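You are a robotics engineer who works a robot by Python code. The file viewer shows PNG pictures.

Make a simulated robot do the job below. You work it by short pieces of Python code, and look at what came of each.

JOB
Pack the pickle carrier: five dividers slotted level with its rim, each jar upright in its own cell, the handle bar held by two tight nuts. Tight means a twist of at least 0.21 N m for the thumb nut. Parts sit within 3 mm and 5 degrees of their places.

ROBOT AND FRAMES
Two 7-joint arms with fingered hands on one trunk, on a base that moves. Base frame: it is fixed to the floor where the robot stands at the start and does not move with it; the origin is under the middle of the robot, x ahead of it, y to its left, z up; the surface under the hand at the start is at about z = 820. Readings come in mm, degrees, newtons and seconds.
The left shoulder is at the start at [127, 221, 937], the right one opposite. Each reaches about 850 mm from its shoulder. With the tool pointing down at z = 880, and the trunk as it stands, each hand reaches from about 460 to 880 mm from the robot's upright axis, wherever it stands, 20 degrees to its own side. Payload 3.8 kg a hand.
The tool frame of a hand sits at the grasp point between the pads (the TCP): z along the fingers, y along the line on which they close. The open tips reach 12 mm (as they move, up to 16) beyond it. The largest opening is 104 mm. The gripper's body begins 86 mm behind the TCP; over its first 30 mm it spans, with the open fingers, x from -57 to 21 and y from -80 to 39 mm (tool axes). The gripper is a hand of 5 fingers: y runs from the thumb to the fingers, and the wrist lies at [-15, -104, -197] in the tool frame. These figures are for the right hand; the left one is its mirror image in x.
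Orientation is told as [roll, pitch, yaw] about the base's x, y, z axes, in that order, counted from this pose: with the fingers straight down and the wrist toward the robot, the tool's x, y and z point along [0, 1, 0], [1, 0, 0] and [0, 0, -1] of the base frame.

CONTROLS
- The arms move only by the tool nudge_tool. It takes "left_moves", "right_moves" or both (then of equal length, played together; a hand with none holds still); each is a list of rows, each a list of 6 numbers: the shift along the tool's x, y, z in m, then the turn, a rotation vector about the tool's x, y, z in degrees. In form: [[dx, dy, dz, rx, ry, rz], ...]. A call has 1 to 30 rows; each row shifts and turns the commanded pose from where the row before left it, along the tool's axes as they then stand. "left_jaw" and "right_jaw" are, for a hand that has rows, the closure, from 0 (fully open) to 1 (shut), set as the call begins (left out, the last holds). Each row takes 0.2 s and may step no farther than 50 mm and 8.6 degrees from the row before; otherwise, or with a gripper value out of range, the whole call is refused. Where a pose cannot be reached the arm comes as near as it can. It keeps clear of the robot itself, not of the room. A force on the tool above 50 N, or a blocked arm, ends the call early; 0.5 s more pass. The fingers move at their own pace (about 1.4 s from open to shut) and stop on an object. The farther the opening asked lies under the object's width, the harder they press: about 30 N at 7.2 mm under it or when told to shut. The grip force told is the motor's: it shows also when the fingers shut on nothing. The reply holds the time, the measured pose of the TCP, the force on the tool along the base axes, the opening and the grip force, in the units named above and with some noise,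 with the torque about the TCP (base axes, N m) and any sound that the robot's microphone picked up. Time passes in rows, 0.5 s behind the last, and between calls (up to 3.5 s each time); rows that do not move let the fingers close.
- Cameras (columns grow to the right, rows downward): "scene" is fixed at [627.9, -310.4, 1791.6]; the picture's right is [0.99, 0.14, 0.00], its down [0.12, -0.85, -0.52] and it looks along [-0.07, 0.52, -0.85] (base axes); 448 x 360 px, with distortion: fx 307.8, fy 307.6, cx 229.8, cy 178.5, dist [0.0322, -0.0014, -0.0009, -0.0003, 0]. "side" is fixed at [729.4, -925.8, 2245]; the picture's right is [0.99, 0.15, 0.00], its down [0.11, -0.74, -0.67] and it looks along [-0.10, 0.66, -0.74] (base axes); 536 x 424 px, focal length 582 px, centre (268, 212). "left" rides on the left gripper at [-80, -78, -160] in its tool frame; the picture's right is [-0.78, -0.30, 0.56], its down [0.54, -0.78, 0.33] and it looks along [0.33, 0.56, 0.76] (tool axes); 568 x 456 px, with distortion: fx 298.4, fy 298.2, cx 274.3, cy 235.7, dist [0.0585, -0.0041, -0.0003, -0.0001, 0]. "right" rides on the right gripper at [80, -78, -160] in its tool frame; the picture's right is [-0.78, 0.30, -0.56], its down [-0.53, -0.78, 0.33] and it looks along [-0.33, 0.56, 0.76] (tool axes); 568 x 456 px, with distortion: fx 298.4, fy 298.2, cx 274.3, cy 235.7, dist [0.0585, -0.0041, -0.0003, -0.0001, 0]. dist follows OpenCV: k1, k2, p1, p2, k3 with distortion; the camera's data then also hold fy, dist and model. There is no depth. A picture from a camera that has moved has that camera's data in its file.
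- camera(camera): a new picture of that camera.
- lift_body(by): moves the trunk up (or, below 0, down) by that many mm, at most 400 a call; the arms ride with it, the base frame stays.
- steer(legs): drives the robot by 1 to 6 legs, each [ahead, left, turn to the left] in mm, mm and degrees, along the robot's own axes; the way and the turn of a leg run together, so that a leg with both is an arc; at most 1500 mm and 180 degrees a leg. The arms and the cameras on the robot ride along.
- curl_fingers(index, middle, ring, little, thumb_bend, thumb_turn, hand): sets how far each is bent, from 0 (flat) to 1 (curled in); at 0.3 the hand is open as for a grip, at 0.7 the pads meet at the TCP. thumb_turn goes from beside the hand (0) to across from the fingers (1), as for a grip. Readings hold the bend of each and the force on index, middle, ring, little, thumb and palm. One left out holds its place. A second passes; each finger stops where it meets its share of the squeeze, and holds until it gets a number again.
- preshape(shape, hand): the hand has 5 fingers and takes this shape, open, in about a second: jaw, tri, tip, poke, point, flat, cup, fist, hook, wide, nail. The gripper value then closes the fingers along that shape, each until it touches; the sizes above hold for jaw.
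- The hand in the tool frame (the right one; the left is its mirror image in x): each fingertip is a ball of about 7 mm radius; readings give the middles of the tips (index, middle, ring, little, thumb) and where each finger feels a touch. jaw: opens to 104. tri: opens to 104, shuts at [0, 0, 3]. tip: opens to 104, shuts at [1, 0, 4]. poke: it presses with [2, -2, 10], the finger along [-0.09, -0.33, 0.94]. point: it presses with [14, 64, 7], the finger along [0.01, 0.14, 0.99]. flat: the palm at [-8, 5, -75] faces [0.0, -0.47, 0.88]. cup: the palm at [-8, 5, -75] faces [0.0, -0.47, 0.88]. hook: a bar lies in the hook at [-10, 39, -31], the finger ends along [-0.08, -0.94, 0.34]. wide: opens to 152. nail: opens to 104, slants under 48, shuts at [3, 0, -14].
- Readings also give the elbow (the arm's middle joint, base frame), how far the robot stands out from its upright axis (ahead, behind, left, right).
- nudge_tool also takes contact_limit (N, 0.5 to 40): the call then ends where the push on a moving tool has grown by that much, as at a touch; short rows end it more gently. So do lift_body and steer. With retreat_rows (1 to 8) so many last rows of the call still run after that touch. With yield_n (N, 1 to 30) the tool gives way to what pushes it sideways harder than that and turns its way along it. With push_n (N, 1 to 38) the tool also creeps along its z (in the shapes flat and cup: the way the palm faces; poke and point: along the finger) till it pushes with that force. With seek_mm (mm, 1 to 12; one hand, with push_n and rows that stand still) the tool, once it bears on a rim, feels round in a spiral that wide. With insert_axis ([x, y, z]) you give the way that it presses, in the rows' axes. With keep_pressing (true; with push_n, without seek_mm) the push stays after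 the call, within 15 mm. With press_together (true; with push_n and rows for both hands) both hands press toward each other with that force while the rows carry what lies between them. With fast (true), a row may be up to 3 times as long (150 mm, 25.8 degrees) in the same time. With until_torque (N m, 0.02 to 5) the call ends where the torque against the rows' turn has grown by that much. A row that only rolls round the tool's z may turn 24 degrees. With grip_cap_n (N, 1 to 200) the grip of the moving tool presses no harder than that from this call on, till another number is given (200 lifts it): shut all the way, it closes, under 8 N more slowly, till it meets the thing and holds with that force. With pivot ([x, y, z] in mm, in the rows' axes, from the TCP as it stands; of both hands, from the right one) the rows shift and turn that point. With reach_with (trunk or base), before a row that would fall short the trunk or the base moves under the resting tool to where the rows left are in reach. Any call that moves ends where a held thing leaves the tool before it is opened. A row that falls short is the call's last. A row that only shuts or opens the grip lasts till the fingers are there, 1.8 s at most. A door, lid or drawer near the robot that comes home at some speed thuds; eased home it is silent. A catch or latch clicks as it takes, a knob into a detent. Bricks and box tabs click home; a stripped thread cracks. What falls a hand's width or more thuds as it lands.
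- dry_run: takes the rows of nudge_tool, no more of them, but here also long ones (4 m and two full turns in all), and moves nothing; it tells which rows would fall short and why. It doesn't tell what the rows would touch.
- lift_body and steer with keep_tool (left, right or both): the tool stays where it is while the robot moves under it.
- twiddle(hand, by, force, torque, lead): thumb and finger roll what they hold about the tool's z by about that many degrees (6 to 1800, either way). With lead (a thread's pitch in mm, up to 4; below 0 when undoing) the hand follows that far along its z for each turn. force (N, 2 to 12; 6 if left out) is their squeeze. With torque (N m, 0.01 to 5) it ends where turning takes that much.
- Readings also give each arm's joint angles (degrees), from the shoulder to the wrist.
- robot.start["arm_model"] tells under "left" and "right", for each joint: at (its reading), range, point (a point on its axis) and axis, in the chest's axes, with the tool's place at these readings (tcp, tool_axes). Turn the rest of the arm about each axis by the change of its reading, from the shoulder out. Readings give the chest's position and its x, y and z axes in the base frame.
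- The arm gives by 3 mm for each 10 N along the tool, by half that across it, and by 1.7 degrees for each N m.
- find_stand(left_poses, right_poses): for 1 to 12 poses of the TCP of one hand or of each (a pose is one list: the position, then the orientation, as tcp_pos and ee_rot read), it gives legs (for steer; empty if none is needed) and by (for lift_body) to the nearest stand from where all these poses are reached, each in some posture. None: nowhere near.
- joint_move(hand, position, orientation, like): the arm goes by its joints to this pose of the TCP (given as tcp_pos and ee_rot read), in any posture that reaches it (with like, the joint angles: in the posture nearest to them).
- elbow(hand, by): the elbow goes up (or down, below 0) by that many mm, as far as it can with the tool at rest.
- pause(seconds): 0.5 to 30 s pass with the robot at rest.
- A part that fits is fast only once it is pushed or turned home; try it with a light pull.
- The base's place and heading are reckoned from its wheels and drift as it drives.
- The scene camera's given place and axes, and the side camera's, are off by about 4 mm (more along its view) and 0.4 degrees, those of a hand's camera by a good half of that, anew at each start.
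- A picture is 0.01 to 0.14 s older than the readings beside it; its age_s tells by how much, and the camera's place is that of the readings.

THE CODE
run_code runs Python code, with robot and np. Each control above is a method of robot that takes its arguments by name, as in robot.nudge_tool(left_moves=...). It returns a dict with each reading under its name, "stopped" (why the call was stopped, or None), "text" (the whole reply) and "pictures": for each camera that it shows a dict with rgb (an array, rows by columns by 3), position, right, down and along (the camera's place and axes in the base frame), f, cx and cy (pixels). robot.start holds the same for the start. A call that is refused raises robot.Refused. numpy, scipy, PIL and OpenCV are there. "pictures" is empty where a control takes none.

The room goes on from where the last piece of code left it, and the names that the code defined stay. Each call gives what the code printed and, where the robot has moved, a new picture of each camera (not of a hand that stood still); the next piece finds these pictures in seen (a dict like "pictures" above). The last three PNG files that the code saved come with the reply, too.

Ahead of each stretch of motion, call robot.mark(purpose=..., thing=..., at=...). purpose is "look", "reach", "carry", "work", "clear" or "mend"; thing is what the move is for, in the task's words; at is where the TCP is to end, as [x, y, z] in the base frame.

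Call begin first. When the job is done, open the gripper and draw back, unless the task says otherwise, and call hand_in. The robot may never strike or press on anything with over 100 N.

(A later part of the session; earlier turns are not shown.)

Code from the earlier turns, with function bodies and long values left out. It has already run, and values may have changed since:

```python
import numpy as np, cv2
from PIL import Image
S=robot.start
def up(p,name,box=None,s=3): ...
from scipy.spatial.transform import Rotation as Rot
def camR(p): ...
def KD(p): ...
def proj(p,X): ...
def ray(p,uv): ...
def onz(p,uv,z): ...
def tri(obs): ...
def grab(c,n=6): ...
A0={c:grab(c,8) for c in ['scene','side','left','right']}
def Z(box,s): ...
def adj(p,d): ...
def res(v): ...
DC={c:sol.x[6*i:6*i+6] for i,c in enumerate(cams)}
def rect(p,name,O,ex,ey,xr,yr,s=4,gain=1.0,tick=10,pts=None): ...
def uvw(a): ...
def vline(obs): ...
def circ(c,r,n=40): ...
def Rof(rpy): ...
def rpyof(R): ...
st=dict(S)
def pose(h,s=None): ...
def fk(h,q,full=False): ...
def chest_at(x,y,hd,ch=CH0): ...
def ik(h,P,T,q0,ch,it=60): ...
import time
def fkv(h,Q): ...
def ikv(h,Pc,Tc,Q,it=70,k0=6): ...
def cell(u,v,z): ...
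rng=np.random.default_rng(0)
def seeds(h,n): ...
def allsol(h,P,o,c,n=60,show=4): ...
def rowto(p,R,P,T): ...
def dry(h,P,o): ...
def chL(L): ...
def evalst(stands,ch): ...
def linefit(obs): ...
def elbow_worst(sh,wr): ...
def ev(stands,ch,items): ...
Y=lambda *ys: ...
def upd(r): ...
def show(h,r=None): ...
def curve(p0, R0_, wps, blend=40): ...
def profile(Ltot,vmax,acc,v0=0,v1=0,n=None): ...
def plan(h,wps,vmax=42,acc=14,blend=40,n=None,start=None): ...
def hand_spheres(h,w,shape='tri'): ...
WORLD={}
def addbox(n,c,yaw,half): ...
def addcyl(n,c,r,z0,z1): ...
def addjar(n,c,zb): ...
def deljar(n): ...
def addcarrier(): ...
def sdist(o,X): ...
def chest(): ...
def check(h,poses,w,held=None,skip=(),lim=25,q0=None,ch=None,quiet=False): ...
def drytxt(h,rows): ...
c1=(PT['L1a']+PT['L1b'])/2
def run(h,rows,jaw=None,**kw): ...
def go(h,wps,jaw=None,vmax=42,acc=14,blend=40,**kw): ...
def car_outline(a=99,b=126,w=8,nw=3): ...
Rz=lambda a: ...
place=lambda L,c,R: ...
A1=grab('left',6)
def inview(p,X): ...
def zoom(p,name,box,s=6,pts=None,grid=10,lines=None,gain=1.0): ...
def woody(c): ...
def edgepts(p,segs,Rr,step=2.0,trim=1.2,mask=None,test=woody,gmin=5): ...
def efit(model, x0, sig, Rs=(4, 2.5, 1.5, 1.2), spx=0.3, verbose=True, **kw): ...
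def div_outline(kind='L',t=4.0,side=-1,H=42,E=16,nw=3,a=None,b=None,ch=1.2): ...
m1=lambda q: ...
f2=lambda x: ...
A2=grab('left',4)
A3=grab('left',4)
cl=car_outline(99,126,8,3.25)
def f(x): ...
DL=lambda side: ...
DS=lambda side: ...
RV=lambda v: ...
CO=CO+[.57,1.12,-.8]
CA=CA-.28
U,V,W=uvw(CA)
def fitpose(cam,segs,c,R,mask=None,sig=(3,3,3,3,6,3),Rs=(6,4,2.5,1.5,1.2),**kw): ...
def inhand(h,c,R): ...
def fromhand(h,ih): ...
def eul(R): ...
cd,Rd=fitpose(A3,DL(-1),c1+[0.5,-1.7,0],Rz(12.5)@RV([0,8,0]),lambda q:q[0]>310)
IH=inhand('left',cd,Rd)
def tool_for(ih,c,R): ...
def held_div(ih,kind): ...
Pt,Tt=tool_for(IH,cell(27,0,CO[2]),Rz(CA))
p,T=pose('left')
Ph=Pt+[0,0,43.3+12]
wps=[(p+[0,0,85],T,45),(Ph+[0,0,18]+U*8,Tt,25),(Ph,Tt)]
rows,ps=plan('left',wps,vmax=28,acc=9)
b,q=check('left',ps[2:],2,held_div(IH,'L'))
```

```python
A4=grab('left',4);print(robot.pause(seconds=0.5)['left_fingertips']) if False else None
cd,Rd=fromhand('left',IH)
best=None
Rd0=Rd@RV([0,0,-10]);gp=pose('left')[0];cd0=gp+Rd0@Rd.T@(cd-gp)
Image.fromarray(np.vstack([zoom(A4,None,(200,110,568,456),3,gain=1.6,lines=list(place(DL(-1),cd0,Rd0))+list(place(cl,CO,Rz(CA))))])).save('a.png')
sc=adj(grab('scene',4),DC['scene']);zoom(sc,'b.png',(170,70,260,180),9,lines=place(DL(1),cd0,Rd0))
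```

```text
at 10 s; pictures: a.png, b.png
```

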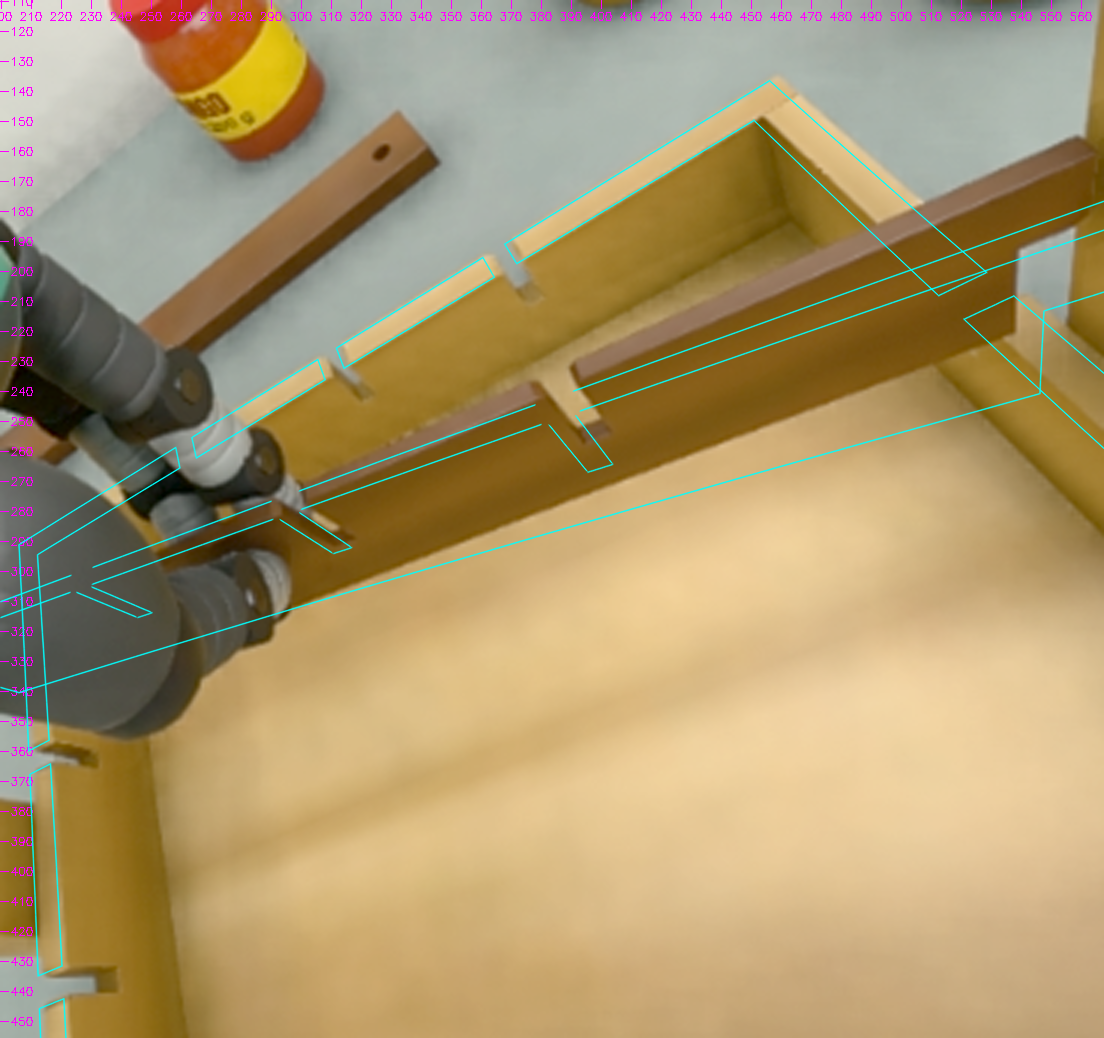

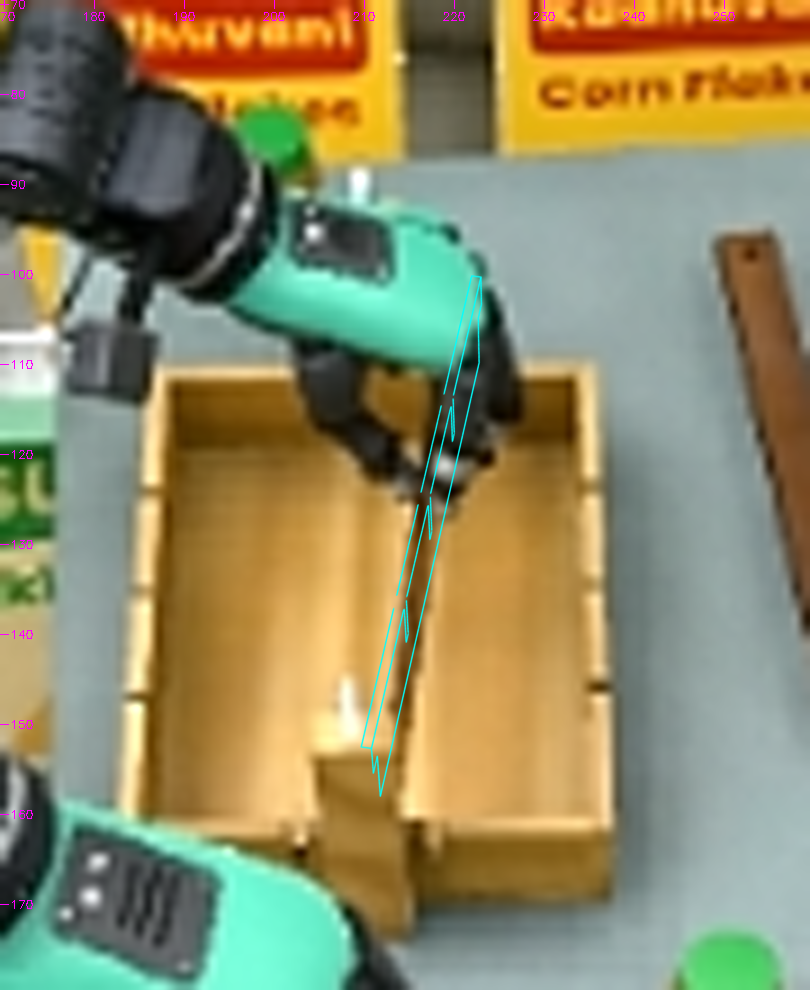

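```python
Rd0=Rd@RV([0,0,-6]);cd0=gp+Rd0@Rd.T@(cd-gp)
cd,Rd=fitpose(A4,DL(-1),cd0,Rd0,lambda q:q[0]>310)
def carmask(cam,cd,Rd,kind='L',handmask=None):
    m=np.ones(cam['rgb'].shape[:2],np.uint8)
    a=126 if kind=='L' else 99
    if cd is not None:
        X=place(np.array([[x,y,z] for x in (-2,2) for y in np.linspace(-a,a,20) for z in (0,-43.3)]),cd,Rd);X=X[inview(cam,X)]
        if len(X)>2: cv2.fillConvexPoly(m,cv2.convexHull(proj(cam,X).astype(np.int32)),0)
    im=cv2.GaussianBlur(cam['rgb'],(5,5),0).astype(int)
    if handmask is not None: m[handmask]=0
    m=cv2.erode(m,np.ones((7,7),np.uint8))
    return lambda q:m[int(round(q[1])),int(round(q[0]))]>0
def handmask(h,cam,w):
    p,T=pose(h);Sp=hand_spheres(h,w)[:-1];X=Sp[:,:3]@T.T+p;m=np.zeros(cam['rgb'].shape[:2],np.uint8)
    for x,r in zip(X,Sp[:,3]):
        if not inview(cam,x)[0]: continue
        d=np.linalg.norm(x-cam['position']);q=proj(cam,x)[0];cv2.circle(m,(int(q[0]),int(q[1])),int(cam['f']*(r+2)/d*1.15),1,-1)
    return m>0
cc,Rc=fitpose(A4,cl,CO,Rz(CA),carmask(A4,cd,Rd,'L',handmask('left',A4,2)),sig=(2,2,2,.4,.4,.5),Rs=(3,2,1.2))
def rel(cd,Rd,cc,Rc,kind='L'):
    a=122 if kind=='L' else 95
    c=Rc.T@(cd-cc);R=Rc.T@Rd;print('divider in carrier: c',c,'rot',eul(R),'ears',c+R@[0,-a,-16.2],c+R@[0,a,-16.2]);return c,R
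rel(cd,Rd,cc,Rc);print(cc,eul(Rc))
zoom(A4,'a.png',(200,110,568,456),3,gain=1.6,lines=list(place(DL(-1),cd,Rd))+list(place(cl,cc,Rc)))
zoom(A4,'b.png',(230,230,340,330),10,gain=1.8)
IH2=inhand('left',cd,Rd);print(IH[0],IH2[0]);print('tips in divider',(np.array(st['left_fingertips'])[[0,1,4]]-IH2[0])@IH2[1])
```

```text
n [430] mad px 0.08 x [-1.08 -1.83  0.98 -0.2  -1.61  0.46] sd [0.16 0.05 0.26 0.11 0.04 0.06]
n [286] mad px 0.14 x [ 0.68 -2.84 -0.62  1.07  0.03  0.84] sd [0.11 0.1  0.08 0.08 0.08 0.05]
divider in carrier: c [23.    2.47 56.41] rot [-1.08 -1.38 -6.18] ears [  10.16 -119.13   42.52] [ 36.55 123.39  37.92]
[455.06 419.27 872.93] [1.07 0.02 9.61]
[-19.6   -0.08 -10.01] [-21.03  -3.25 -11.41]
tips in divider [[  5.59  11.18 -14.34]
 [  5.69  32.06 -13.95]
 [ -7.42  21.31 -14.05]]
at 10 s; pictures: a.png, b.png
```

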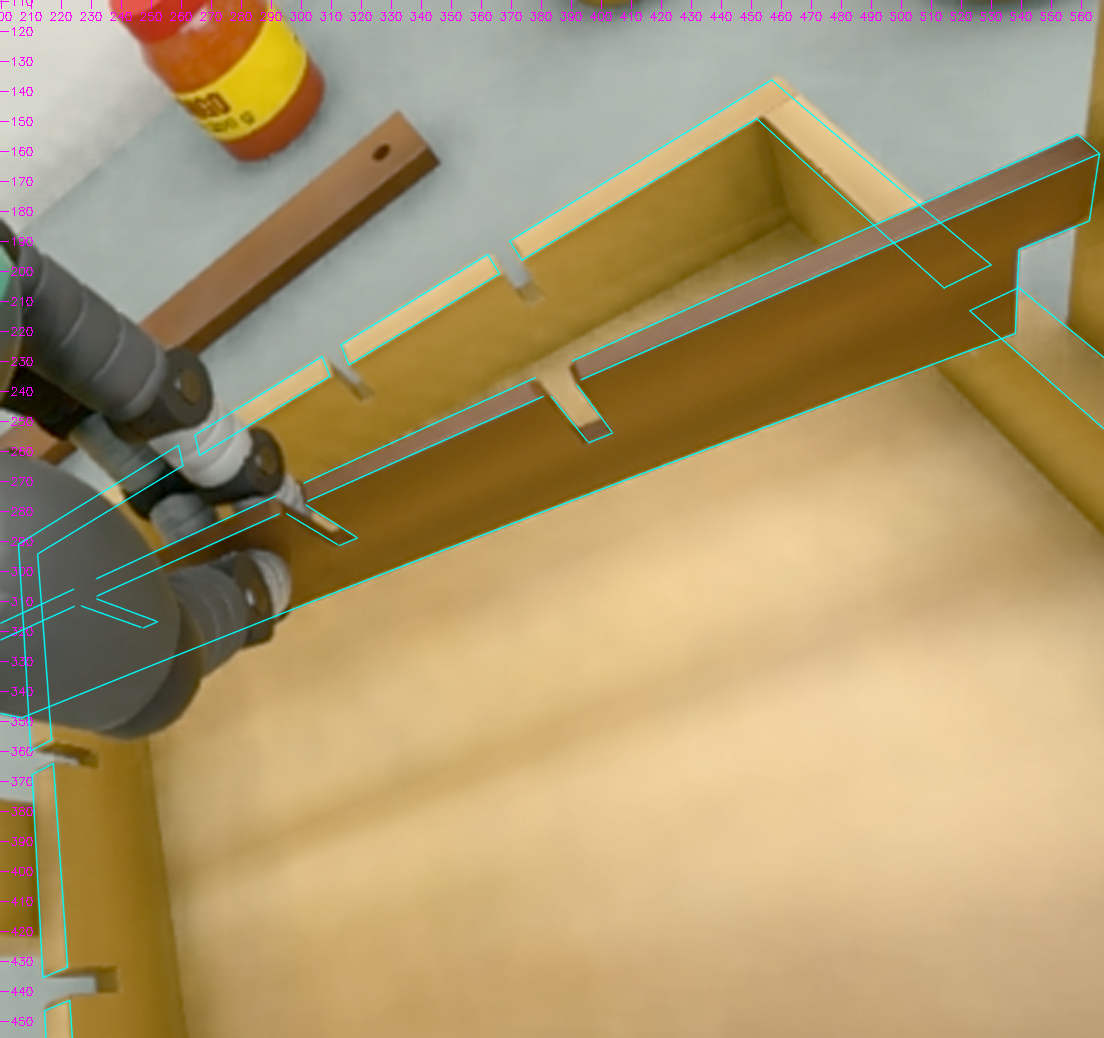

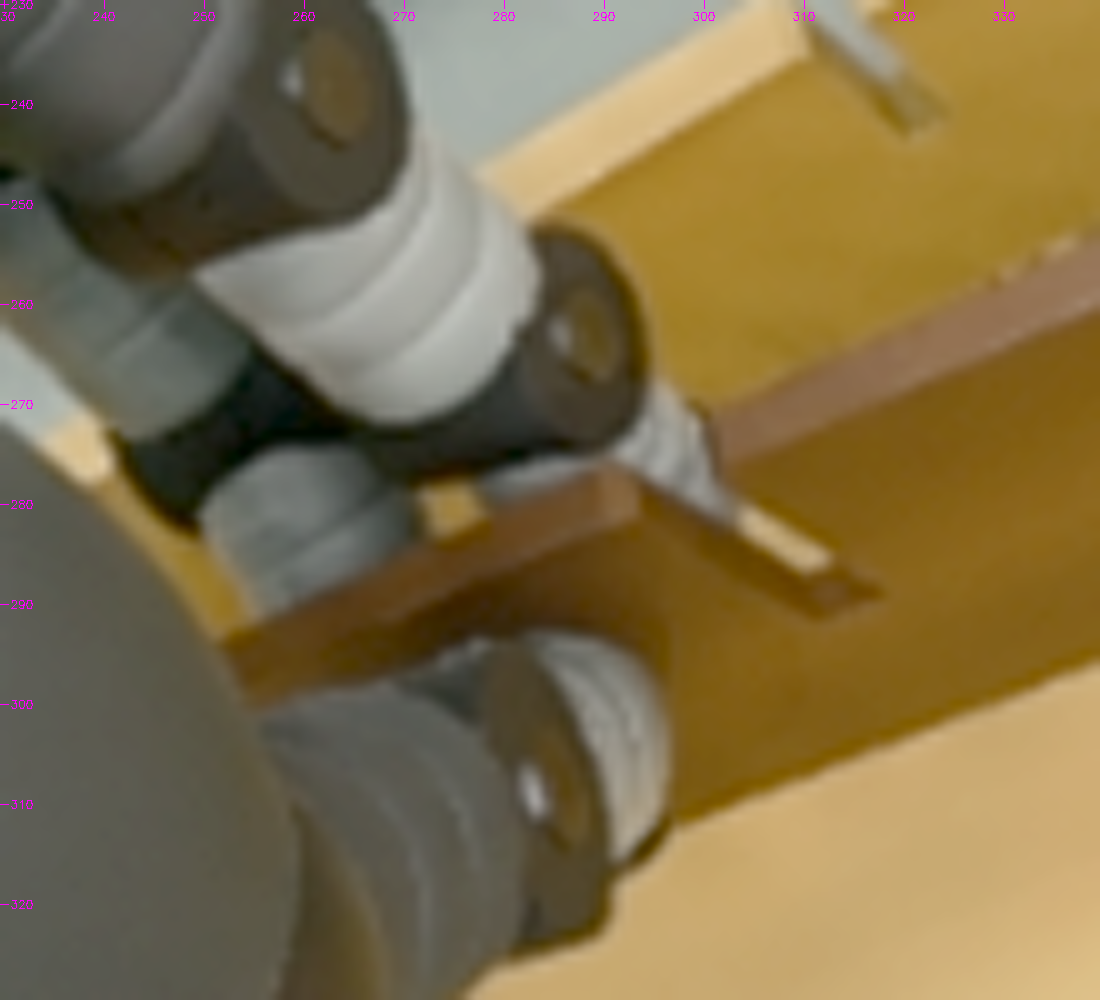

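```python
i1=zoom(A4,None,(430,120,568,290),5,gain=1.4,lines=place(cl,CO,Rz(CA)))
i2=zoom(A4,None,(190,286,328,456),5,gain=1.4,lines=place(cl,CO,Rz(CA)))
Image.fromarray(np.hstack([i1,i2])).save('a.png')
i1=zoom(A4,None,(430,120,568,290),5,gain=1.4)
i2=zoom(A4,None,(190,286,328,456),5,gain=1.4)
Image.fromarray(np.hstack([i1,i2])).save('b.png')
```

```text
at 10 s; pictures: a.png, b.png
```

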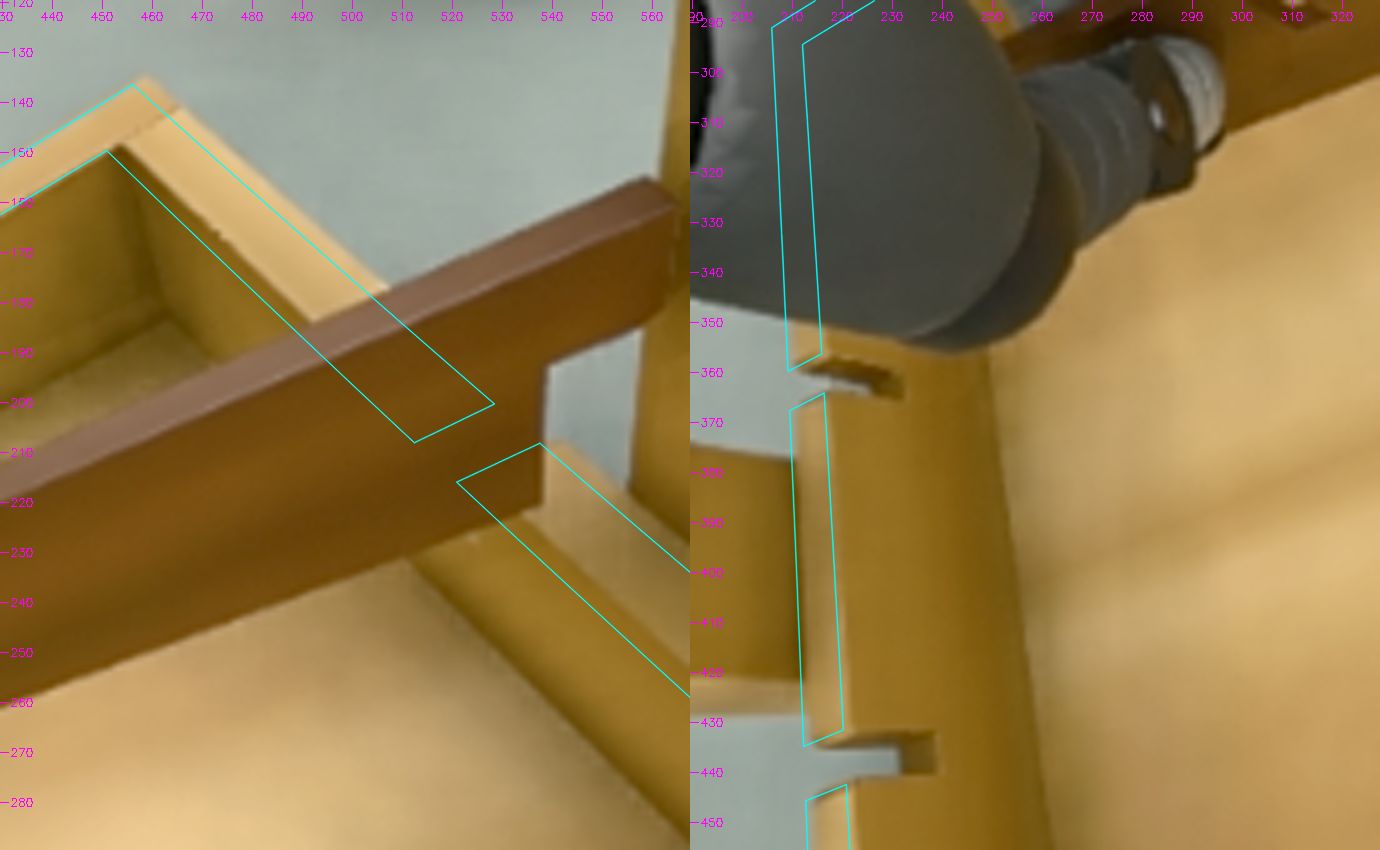

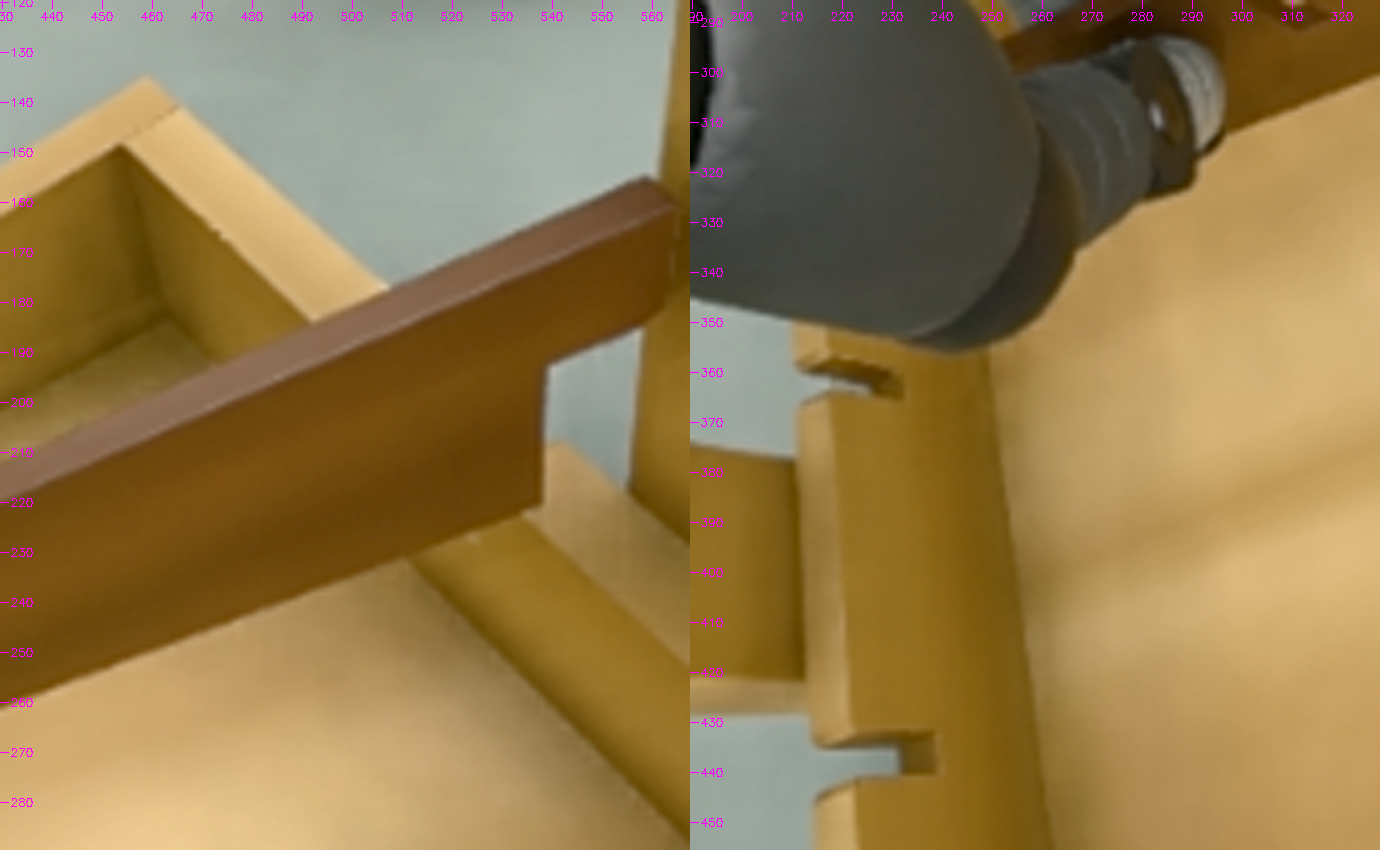

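```python
from scipy.optimize import minimize
def coarse(cam,segs,c,R,mask,rng_=(3,3,3),step=.75,rot=None,n=6):
    im=cv2.GaussianBlur(cam['rgb'].astype(np.float32),(0,0),.7);gx=cv2.Sobel(im,cv2.CV_32F,1,0)/8;gy=cv2.Sobel(im,cv2.CV_32F,0,1)/8
    X=[];D=[]
    for a,b in segs:
        L=np.linalg.norm(b-a);m=max(2,int(L/4))
        for t in (np.arange(m)+.5)/m: X.append(a+t*(b-a));D.append((b-a)/L)
    X=np.array(X);D=np.array(D);Xw=X@R.T+c;ok=inview(cam,Xw);X=X[ok];D=D[ok];uv=proj(cam,Xw[ok]);H,Wd=im.shape[:2]
    ok=np.array([6<q[0]<Wd-7 and 6<q[1]<H-7 and (mask is None or mask(q)) for q in uv]);X=X[ok];D=D[ok];uv=uv[ok]
    d=proj(cam,X@R.T+c+D@R.T*.1)-uv;d/=np.linalg.norm(d,axis=1)[:,None];nr=np.c_[-d[:,1],d[:,0]]
    def sc(x):
        q=proj(cam,X@(R@RV(x[3:])).T+c+R@x[:3]).astype(np.float32)
        a=cv2.remap(gx,q[None,:,0],q[None,:,1],cv2.INTER_LINEAR)[0];b=cv2.remap(gy,q[None,:,0],q[None,:,1],cv2.INTER_LINEAR)[0]
        return np.sqrt(np.linalg.norm(a*nr[:,:1]+b*nr[:,1:],axis=1)).mean()
    gs=[np.arange(-r,r+1e-6,step) if r else [0] for r in rng_]
    rots=rot if rot is not None else [(0,0,0)]
    res=sorted(((sc(np.array([x,y,z,*w])),x,y,z,*w) for x in gs[0] for y in gs[1] for z in gs[2] for w in rots),reverse=True)
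    x=np.array(res[0][1:]);return c+R@x[:3],R@RV(x[3:])
def fitcar(cam,mask,c=None,R=None,segs=None,rng_=(3,3,2.25),rot=None,step=.75):
    c=CO if c is None else c;R=Rz(CA) if R is None else R;segs=cl if segs is None else segs
    c,R=coarse(cam,segs,c,R,mask,rng_,step,rot)
    return fitpose(cam,segs,c,R,mask,sig=(2,2,2,.15,.15,.3),Rs=(1.5,1.2,1.0))
mk=carmask(A4,cd,Rd,'L',handmask('left',A4,2))
cc,Rc=fitcar(A4,mk);print(cc,eul(Rc));rel(cd,Rd,cc,Rc)
i1=zoom(A4,None,(430,120,568,290),5,gain=1.4,lines=place(cl,cc,Rc))
i2=zoom(A4,None,(190,286,328,456),5,gain=1.4,lines=place(cl,cc,Rc))
Image.fromarray(np.hstack([i1,i2])).save('a.png')
d=np.abs(sc['rgb'].astype(int)-A0['scene']['rgb']).sum(2);Image.fromarray(cv2.resize(np.clip(d[90:185,170:260]*3,0,255).astype(np.uint8),None,fx=6,fy=6,interpolation=0)).save('b.png')
```

```text
n [327] mad px 0.07 x [ 0.18 -0.55 -0.61  0.29 -0.44  0.13] sd [0.08 0.07 0.07 0.06 0.08 0.03]
[453.71 419.86 873.69] [ 0.29 -0.44  8.9 ]
divider in carrier: c [24.68  1.19 55.49] rot [-0.35 -0.83 -5.5 ] ears [  13.21 -120.37   40.03] [ 36.6  122.5   38.55]
at 10 s; pictures: a.png, b.png
```

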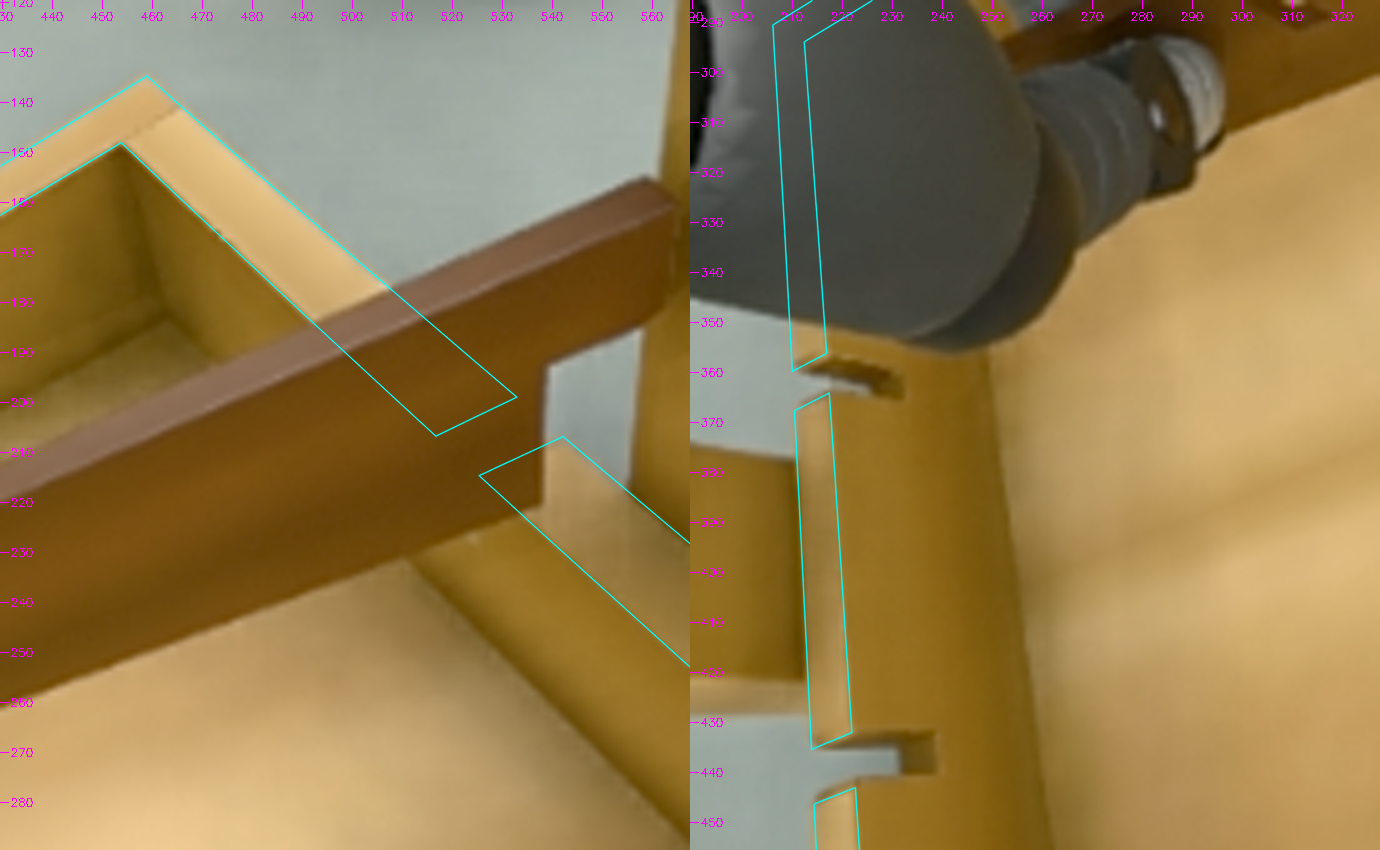

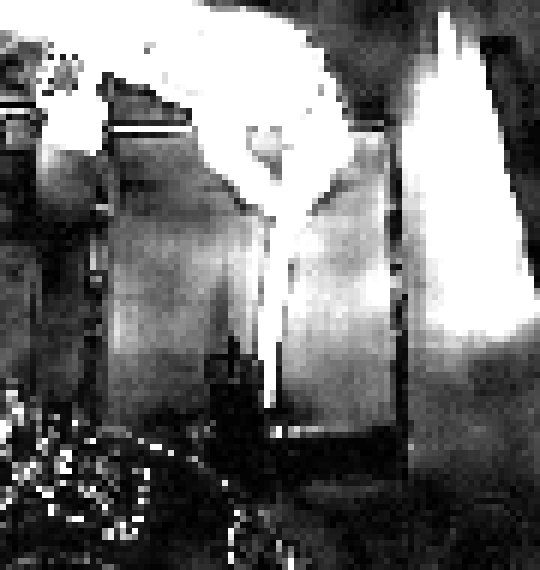

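```python
def aim(h,cd,Rd,ct,Rt):
    # tool pose that takes the held thing from (cd,Rd) to (ct,Rt)
    return tool_for(inhand(h,cd,Rd),ct,Rt)
P_,T_a=aim('left',cd,Rd,cc+Rc@[27,0,46.3],Rc)
go('left',[(P_,T_a)],vmax=10,acc=5);show('left');print(P_,rpyof(T_a),st['left_fingertips'])
def measure(h,ih,kind,side,cc0,Rc0,dm=None,segs=None,name='a.png',coarse_rot=None):
    cam=grab(h,4);D=(DL if kind=='L' else DS)(side)
    hm=handmask(h,cam,2);hm2=cv2.dilate(hm.astype(np.uint8),np.ones((5,5),np.uint8))>0
    dm=dm or (lambda q:not hm2[int(round(q[1])),int(round(q[0]))])
    cd,Rd=fromhand(h,ih)
    if coarse_rot is not None: cd,Rd=coarse(cam,D,cd,Rd,dm,(2,2,2),2,coarse_rot)
    cd,Rd=fitpose(cam,D,cd,Rd,dm,Rs=(4,2.5,1.5,1.2))
    cc,Rc=fitcar(cam,carmask(cam,cd,Rd,kind,hm),cc0,Rc0,segs,rng_=(2,2,2),step=1)
    zoom(cam,name,(180,70,568,456) if h=='left' else (0,70,388,456),3,gain=1.6,lines=list(place(D,cd,Rd))+list(place(cl if segs is None else segs,cc,Rc)))
    print('carrier',cc,eul(Rc));return cam,cd,Rd,cc,Rc
A5,cd,Rd,cc,Rc=measure('left',IH2,'L',-1,cc,Rc,dm=lambda q:q[0]>310);rel(cd,Rd,cc,Rc);IH3=inhand('left',cd,Rd);print(IH3[0]-IH2[0],eul(IH2[1].T@IH3[1]))
```

```text
left pos [476.3, 443.0, 908.9] rot [-0.2, -6.9, 15.9] F [0.5, 0.6, -0.3] M [-0.02, -0.02, 0.0] w 0.0 gf 19.7 ff [11.7, 8.0, 0.1, 0.0, 19.8, 0.0]
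   q [31.2, 64.6, 40.3, 125.3, 63.2, -105.5, 26.9] elbow [159.2, 495.4, 833.1] stopped None
[478.62 445.15 909.11] [-0.39 -6.84 16.25] [[-8.6, 2.2, 4.3], [10.2, 4.9, 3.2], [25.4, -3.5, -64.7], [37.8, -4.6, -70.2], [1.2, -9.4, 1.8]]
n [271] mad px 0.08 x [-0.9   0.03 -1.57 -1.43 -5.95 -0.62] sd [0.26 0.11 0.47 0.2  0.06 0.09]
n [338] mad px 0.08 x [ 0.1  -0.46  0.2   0.12  0.23  0.18] sd [0.2  0.07 0.06 0.06 0.14 0.05]
carrier [454.7  420.55 874.9 ] [ 0.41 -0.21  9.08]
divider in carrier: c [22.06 -2.27 43.37] rot [-1.33 -6.22 -1.07] ears [  21.23 -124.62   30.08] [ 26.39 119.26  24.46]
[ 0.16 -1.05  1.46] [-1.4  -5.95 -0.55]
at 11 s; pictures: scene, left, side, a.png
```

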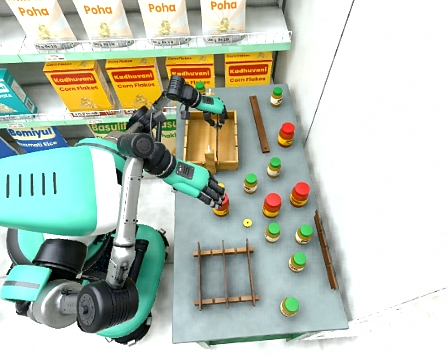

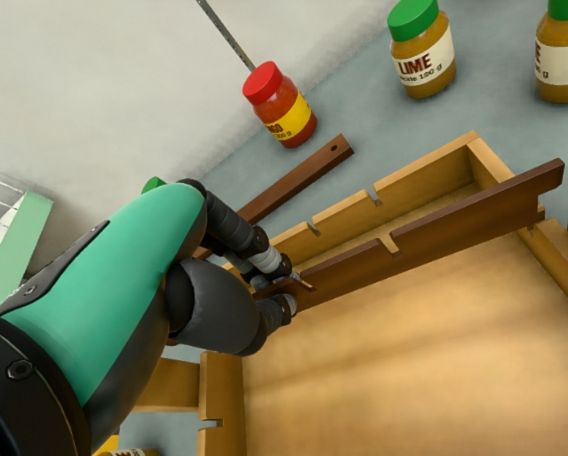

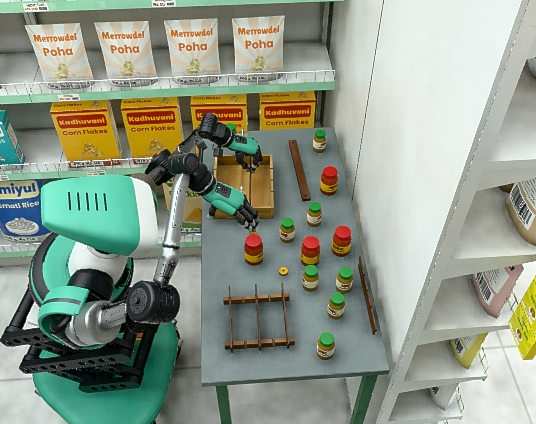

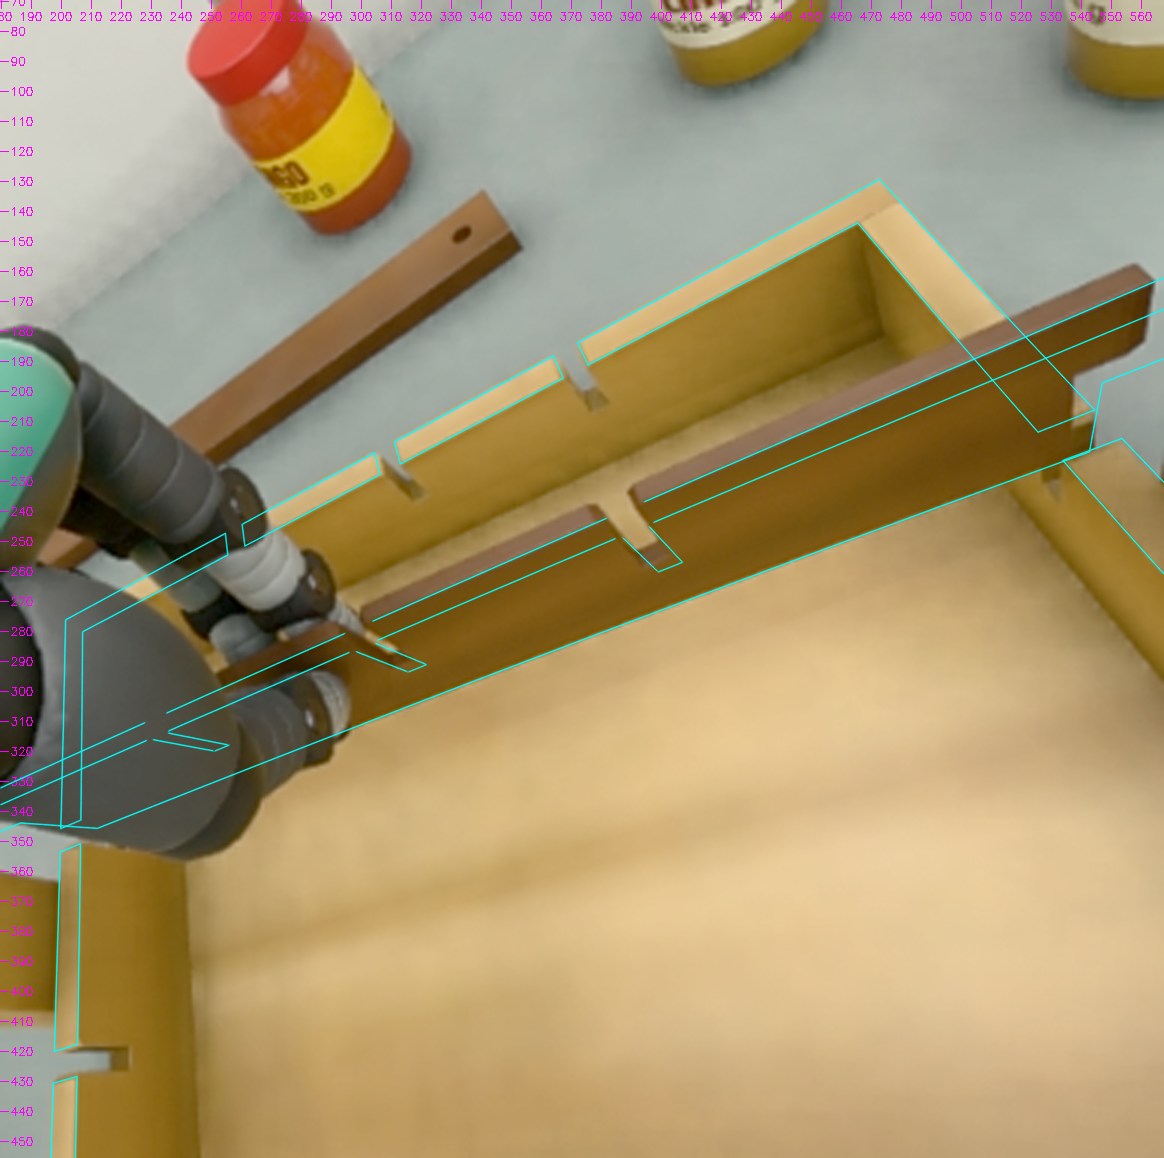

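```python
def scorer(cam,segs,c,R,mask,blur=.7,ds=4):
    im=cv2.GaussianBlur(cam['rgb'].astype(np.float32),(0,0),blur);gx=cv2.Sobel(im,cv2.CV_32F,1,0)/8;gy=cv2.Sobel(im,cv2.CV_32F,0,1)/8
    X=[];D=[];Wt=[]
    for a,b in segs:
        L=np.linalg.norm(b-a);m=int(np.clip(L/ds,3,10))
        for t in (np.arange(m)+.5)/m: X.append(a+t*(b-a));D.append((b-a)/L)
    X=np.array(X);D=np.array(D);Xw=X@R.T+c;ok=inview(cam,Xw);X=X[ok];D=D[ok];uv=proj(cam,Xw[ok]);H,Wd=im.shape[:2]
    ok=np.array([6<q[0]<Wd-7 and 6<q[1]<H-7 and (mask is None or mask(q)) for q in uv]);X=X[ok];D=D[ok];uv=uv[ok]
    d=proj(cam,X@R.T+c+D@R.T*.1)-uv;d/=np.linalg.norm(d,axis=1)[:,None];nr=np.c_[-d[:,1],d[:,0]]
    def sc(xs):
        Rm=R@Rot.from_rotvec(np.radians(xs[:,3:])).as_matrix()
        Xw=np.einsum('kij,nj->kni',Rm,X)+(c+xs[:,:3]@R.T)[:,None]
        q=proj(cam,Xw.reshape(-1,3)).reshape(len(xs),len(X),2).astype(np.float32)
        a=cv2.remap(gx,q[...,0],q[...,1],cv2.INTER_LINEAR);b=cv2.remap(gy,q[...,0],q[...,1],cv2.INTER_LINEAR)
        return np.sqrt(np.linalg.norm(a*nr[:,:1]+b*nr[:,1:],axis=2)).mean(1)
    return sc
def cem(cam,segs,c,R,mask,sig,N=4000,it=9):
    sig=np.array(sig,float);xs=rng.normal(size=(N,6))*sig;xs[0]=0
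    for k in range(it):
        if k in (0,3): sc=scorer(cam,segs,c,R,mask,blur=1.2 if k==0 else .6)
        s=sc(xs)-.004*((xs/sig)**2).sum(1);el=xs[np.argsort(-s)[:60]]
        C=np.cov(el.T)*.5+np.diag((sig*.01)**2)
        xs=el[rng.integers(0,60 if k<5 else 10,N)]+rng.multivariate_normal(np.zeros(6),C,N)*rng.uniform(.2,1,(N,1));xs[:60]=el
    x=el[0];return c+R@x[:3],R@RV(x[3:])
def fitdiv(cam,D,cd,Rd,dm,sig=(1.5,1.5,1.5,1,2,1.5)):
    cd,Rd=cem(cam,D,cd,Rd,dm,sig)
    return fitpose(cam,D,cd,Rd,dm,Rs=(1.5,1.2,1.0),sig=(2,2,2,2,2,2))
t=time.time();cd,Rd=fitdiv(A5,DL(-1),*fromhand('left',IH2),lambda q:q[0]>310);print(time.time()-t)
cc,Rc=fitcar(A5,carmask(A5,cd,Rd,'L',handmask('left',A5,2)),cc,Rc,rng_=(1,1,1),step=1)
rel(cd,Rd,cc,Rc);IH3=inhand('left',cd,Rd);print(IH3[0]-IH2[0],eul(IH2[1].T@IH3[1]))
zoom(A5,'a.png',(300,110,568,320),5,gain=1.6,lines=list(place(DL(-1),cd,Rd))+list(place(cl,cc,Rc)))
```

```text
n [426] mad px 0.08 x [ 0.62  0.11 -1.26 -0.4   0.4  -0.15] sd [0.16 0.06 0.29 0.14 0.04 0.07]
1.3412213325500488
n [332] mad px 0.08 x [ 0.05 -0.02  0.01  0.    0.04 -0.  ] sd [0.16 0.06 0.06 0.05 0.1  0.04]
divider in carrier: c [25.37 -1.51 44.91] rot [ 0.34 -0.74 -0.35] ears [  24.85 -123.41   27.99] [ 26.31 120.58  29.43]
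[0.48 2.55 0.34] [ 0.27 -0.43  0.16]
at 11 s; pictures: a.png
```

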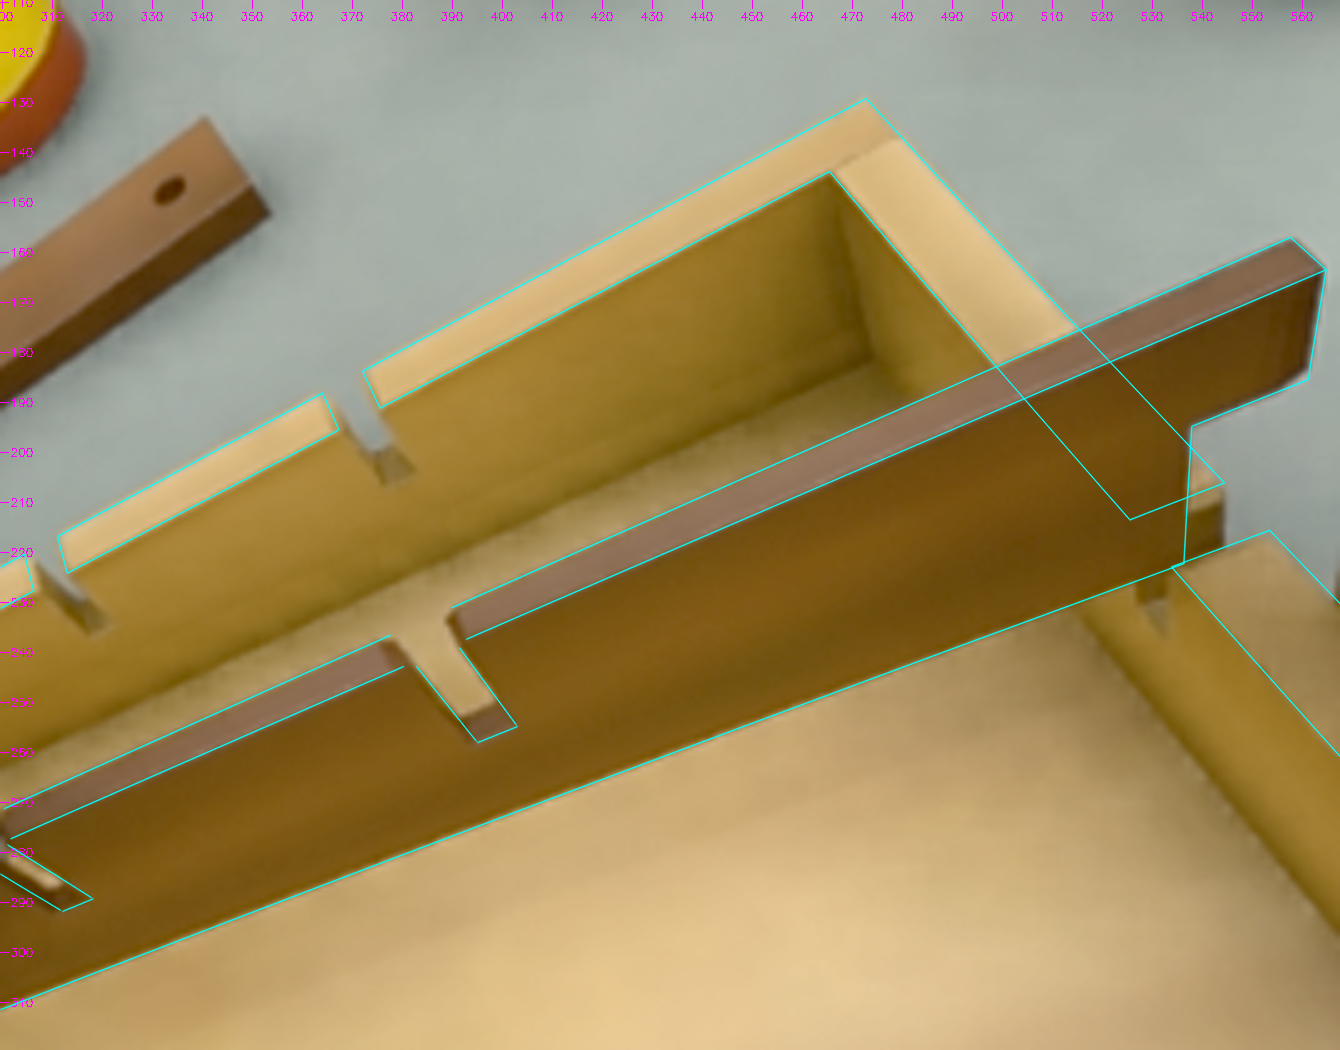

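```python
r=robot.camera(camera='left');print(r['text'])
def mount(h,p,s=None):
    P,T=pose(h,s);return T.T@(np.array(p['position'])-P),T.T@camR(p).T
MT={h:mount(h,S['pictures'][h],S) for h in ('left','right')}
print(MT['left'][0],MT['right'][0])
def toolfromcam(h,p):
    T=camR(p).T@np.linalg.inv(MT[h][1]);u,_,vt=np.linalg.svd(T);T=u@vt
    return np.array(p['position'])-T@MT[h][0],T
for nm,c in (('A1',A1),('A2',A2),('A3',A3),('A4',A4),('A5',A5),('now',r['pictures']['left'])):
    P,T=toolfromcam('left',c);print(nm,P,rpyof(T))
```

```text
taken
[ -80.1   -76.92 -158.73] [  79.8   -77.88 -159.86]
A1 [573.3  576.22 908.15] [-0.07 -0.13 12.66]
A2 [574.97 574.45 853.16] [ 0.03 -0.12 12.55]
A3 [574.89 574.61 852.92] [-0.06 -0.1  12.55]
A4 [477.45 443.98 919.17] [-0.83 -7.82 10.68]
A5 [478.05 441.68 910.18] [-0.27 -7.2  16.05]
now [478.05 441.68 910.18] [-0.27 -7.2  16.05]
at 11 s; pictures: none, as the robot has not moved
```

```python
MT={'left':(np.array([-80,-78,-160.]),MT['left'][1]),'right':(np.array([80,-78,-160.]),MT['right'][1])}
def look(h,n=3):
    c=grab(h,n);P,T=toolfromcam(h,c);st[h+'_tcp_pos']=P.round(2).tolist();st[h+'_ee_rot']=rpyof(T).round(3).tolist();return c
class Job: pass
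J=Job()
def measure(name='a.png',sig=(1,1,1,.7,1.5,1),box=None,s=4):
    h=J.h;cam=look(h);D=(DL if J.kind=='L' else DS)(J.side)
    hm=handmask(h,cam,2);hm2=cv2.dilate(hm.astype(np.uint8),np.ones((5,5),np.uint8))>0
    dm=J.dm or (lambda q:not hm2[int(round(q[1])),int(round(q[0]))])
    cd,Rd=fromhand(h,J.ih)
    if hasattr(J,'cc'):  # leave out the edges that the carrier hides
        D=visible(cam,D,cd,Rd)
    cd,Rd=fitdiv(cam,D,cd,Rd,dm,sig);ih=inhand(h,cd,Rd);print('  slip',ih[0]-J.ih[0],eul(J.ih[1].T@ih[1]));J.ih=ih
    J.cc,J.Rc=fitcar(cam,carmask(cam,cd,Rd,J.kind,hm),J.cc,J.Rc,J.segs,rng_=(2,2,2),step=1)
    J.cd,J.Rd,J.cam=cd,Rd,cam
    zoom(cam,name,box or ((270,100,568,340) if h=='left' else (0,100,298,340)),s,gain=1.6,lines=list(place(D,cd,Rd))+list(place(J.segs,J.cc,J.Rc)))
    print('  carrier',J.cc,eul(J.Rc));J.c,J.R=rel(cd,Rd,J.cc,J.Rc,J.kind)
OCC=[([0,122*s,-27],[99,4,27]) for s in (1,-1)]+[([95*s,0,-27],[4,126,27]) for s in (1,-1)]+[([0,136*s,17],[16,10,72]) for s in (1,-1)]
def visible(cam,D,cd,Rd):
    o=J.Rc.T@(np.array(cam['position'])-J.cc);out=[]
    for a,b in D:
        n=int(np.ceil(np.linalg.norm(b-a)/2))+1;tt=np.linspace(0,1,n);L=a+tt[:,None]*(b-a);X=(L@Rd.T+cd-J.cc)@J.Rc;vis=np.ones(n,bool)
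        for c,hf in OCC:
            d=X-o;t1=(np.array(c)-hf-.3-o)/d;t2=(np.array(c)+hf+.3-o)/d;tn=np.minimum(t1,t2).max(1);tf=np.maximum(t1,t2).min(1)
            vis&=~((tn<tf)&(tn<1)&(tf>0))
        i=0
        while i<n:
            if vis[i]:
                j=i
                while j+1<n and vis[j+1]: j+=1
                if j>i: out.append([L[i],L[j]])
                i=j+1
            else: i+=1
    return np.array(out)
def servo(c,R=np.eye(3),vmax=8,acc=4,pre=None,**kw):
    w=[tool_for(J.ih,J.cc+J.Rc@np.array(x,float),J.Rc@R) for x in ([pre,c] if pre is not None else [c])]
    r=go(J.h,w,vmax=vmax,acc=acc,blend=2,**kw);show(J.h);return r
J.h='left';J.kind='L';J.side=-1;J.dm=lambda q:q[0]>310;J.segs=cl;J.cc,J.Rc=cc,Rc
look('left');J.ih=inhand('left',cd,Rd)
servo([27,0,45.5]);measure()
```

```text
left pos [479.9, 444.3, 910.8] rot [-0.8, -6.4, 16.1] F [-0.1, 0.9, 0.5] M [0.04, 0.02, -0.01] w 0.0 gf 20.3 ff [10.7, 7.9, 0.0, 0.0, 18.6, 0.0]
   q [31.6, 65.2, 39.8, 124.2, 63.8, -105.4, 26.9] elbow [165.0, 494.5, 836.3] stopped None
n [426] mad px 0.09 x [ 0.71 -0.03 -0.99 -0.11  0.48 -0.17] sd [0.16 0.06 0.27 0.11 0.04 0.06]
  slip [-0.9   1.3   0.79] [ 0.35 -0.14  3.07]
n [334] mad px 0.07 x [-0.19 -0.1   0.18 -0.02  0.06 -0.  ] sd [0.09 0.07 0.06 0.06 0.07 0.04]
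  carrier [454.42 421.41 874.1 ] [ 0.39 -0.11  9.08]
divider in carrier: c [28.96  0.14 44.67] rot [ 0.2  -0.24  2.74] ears [  34.85 -121.66   28.04] [ 23.19 122.06  28.9 ]
at 12 s; pictures: scene, side, a.png
```

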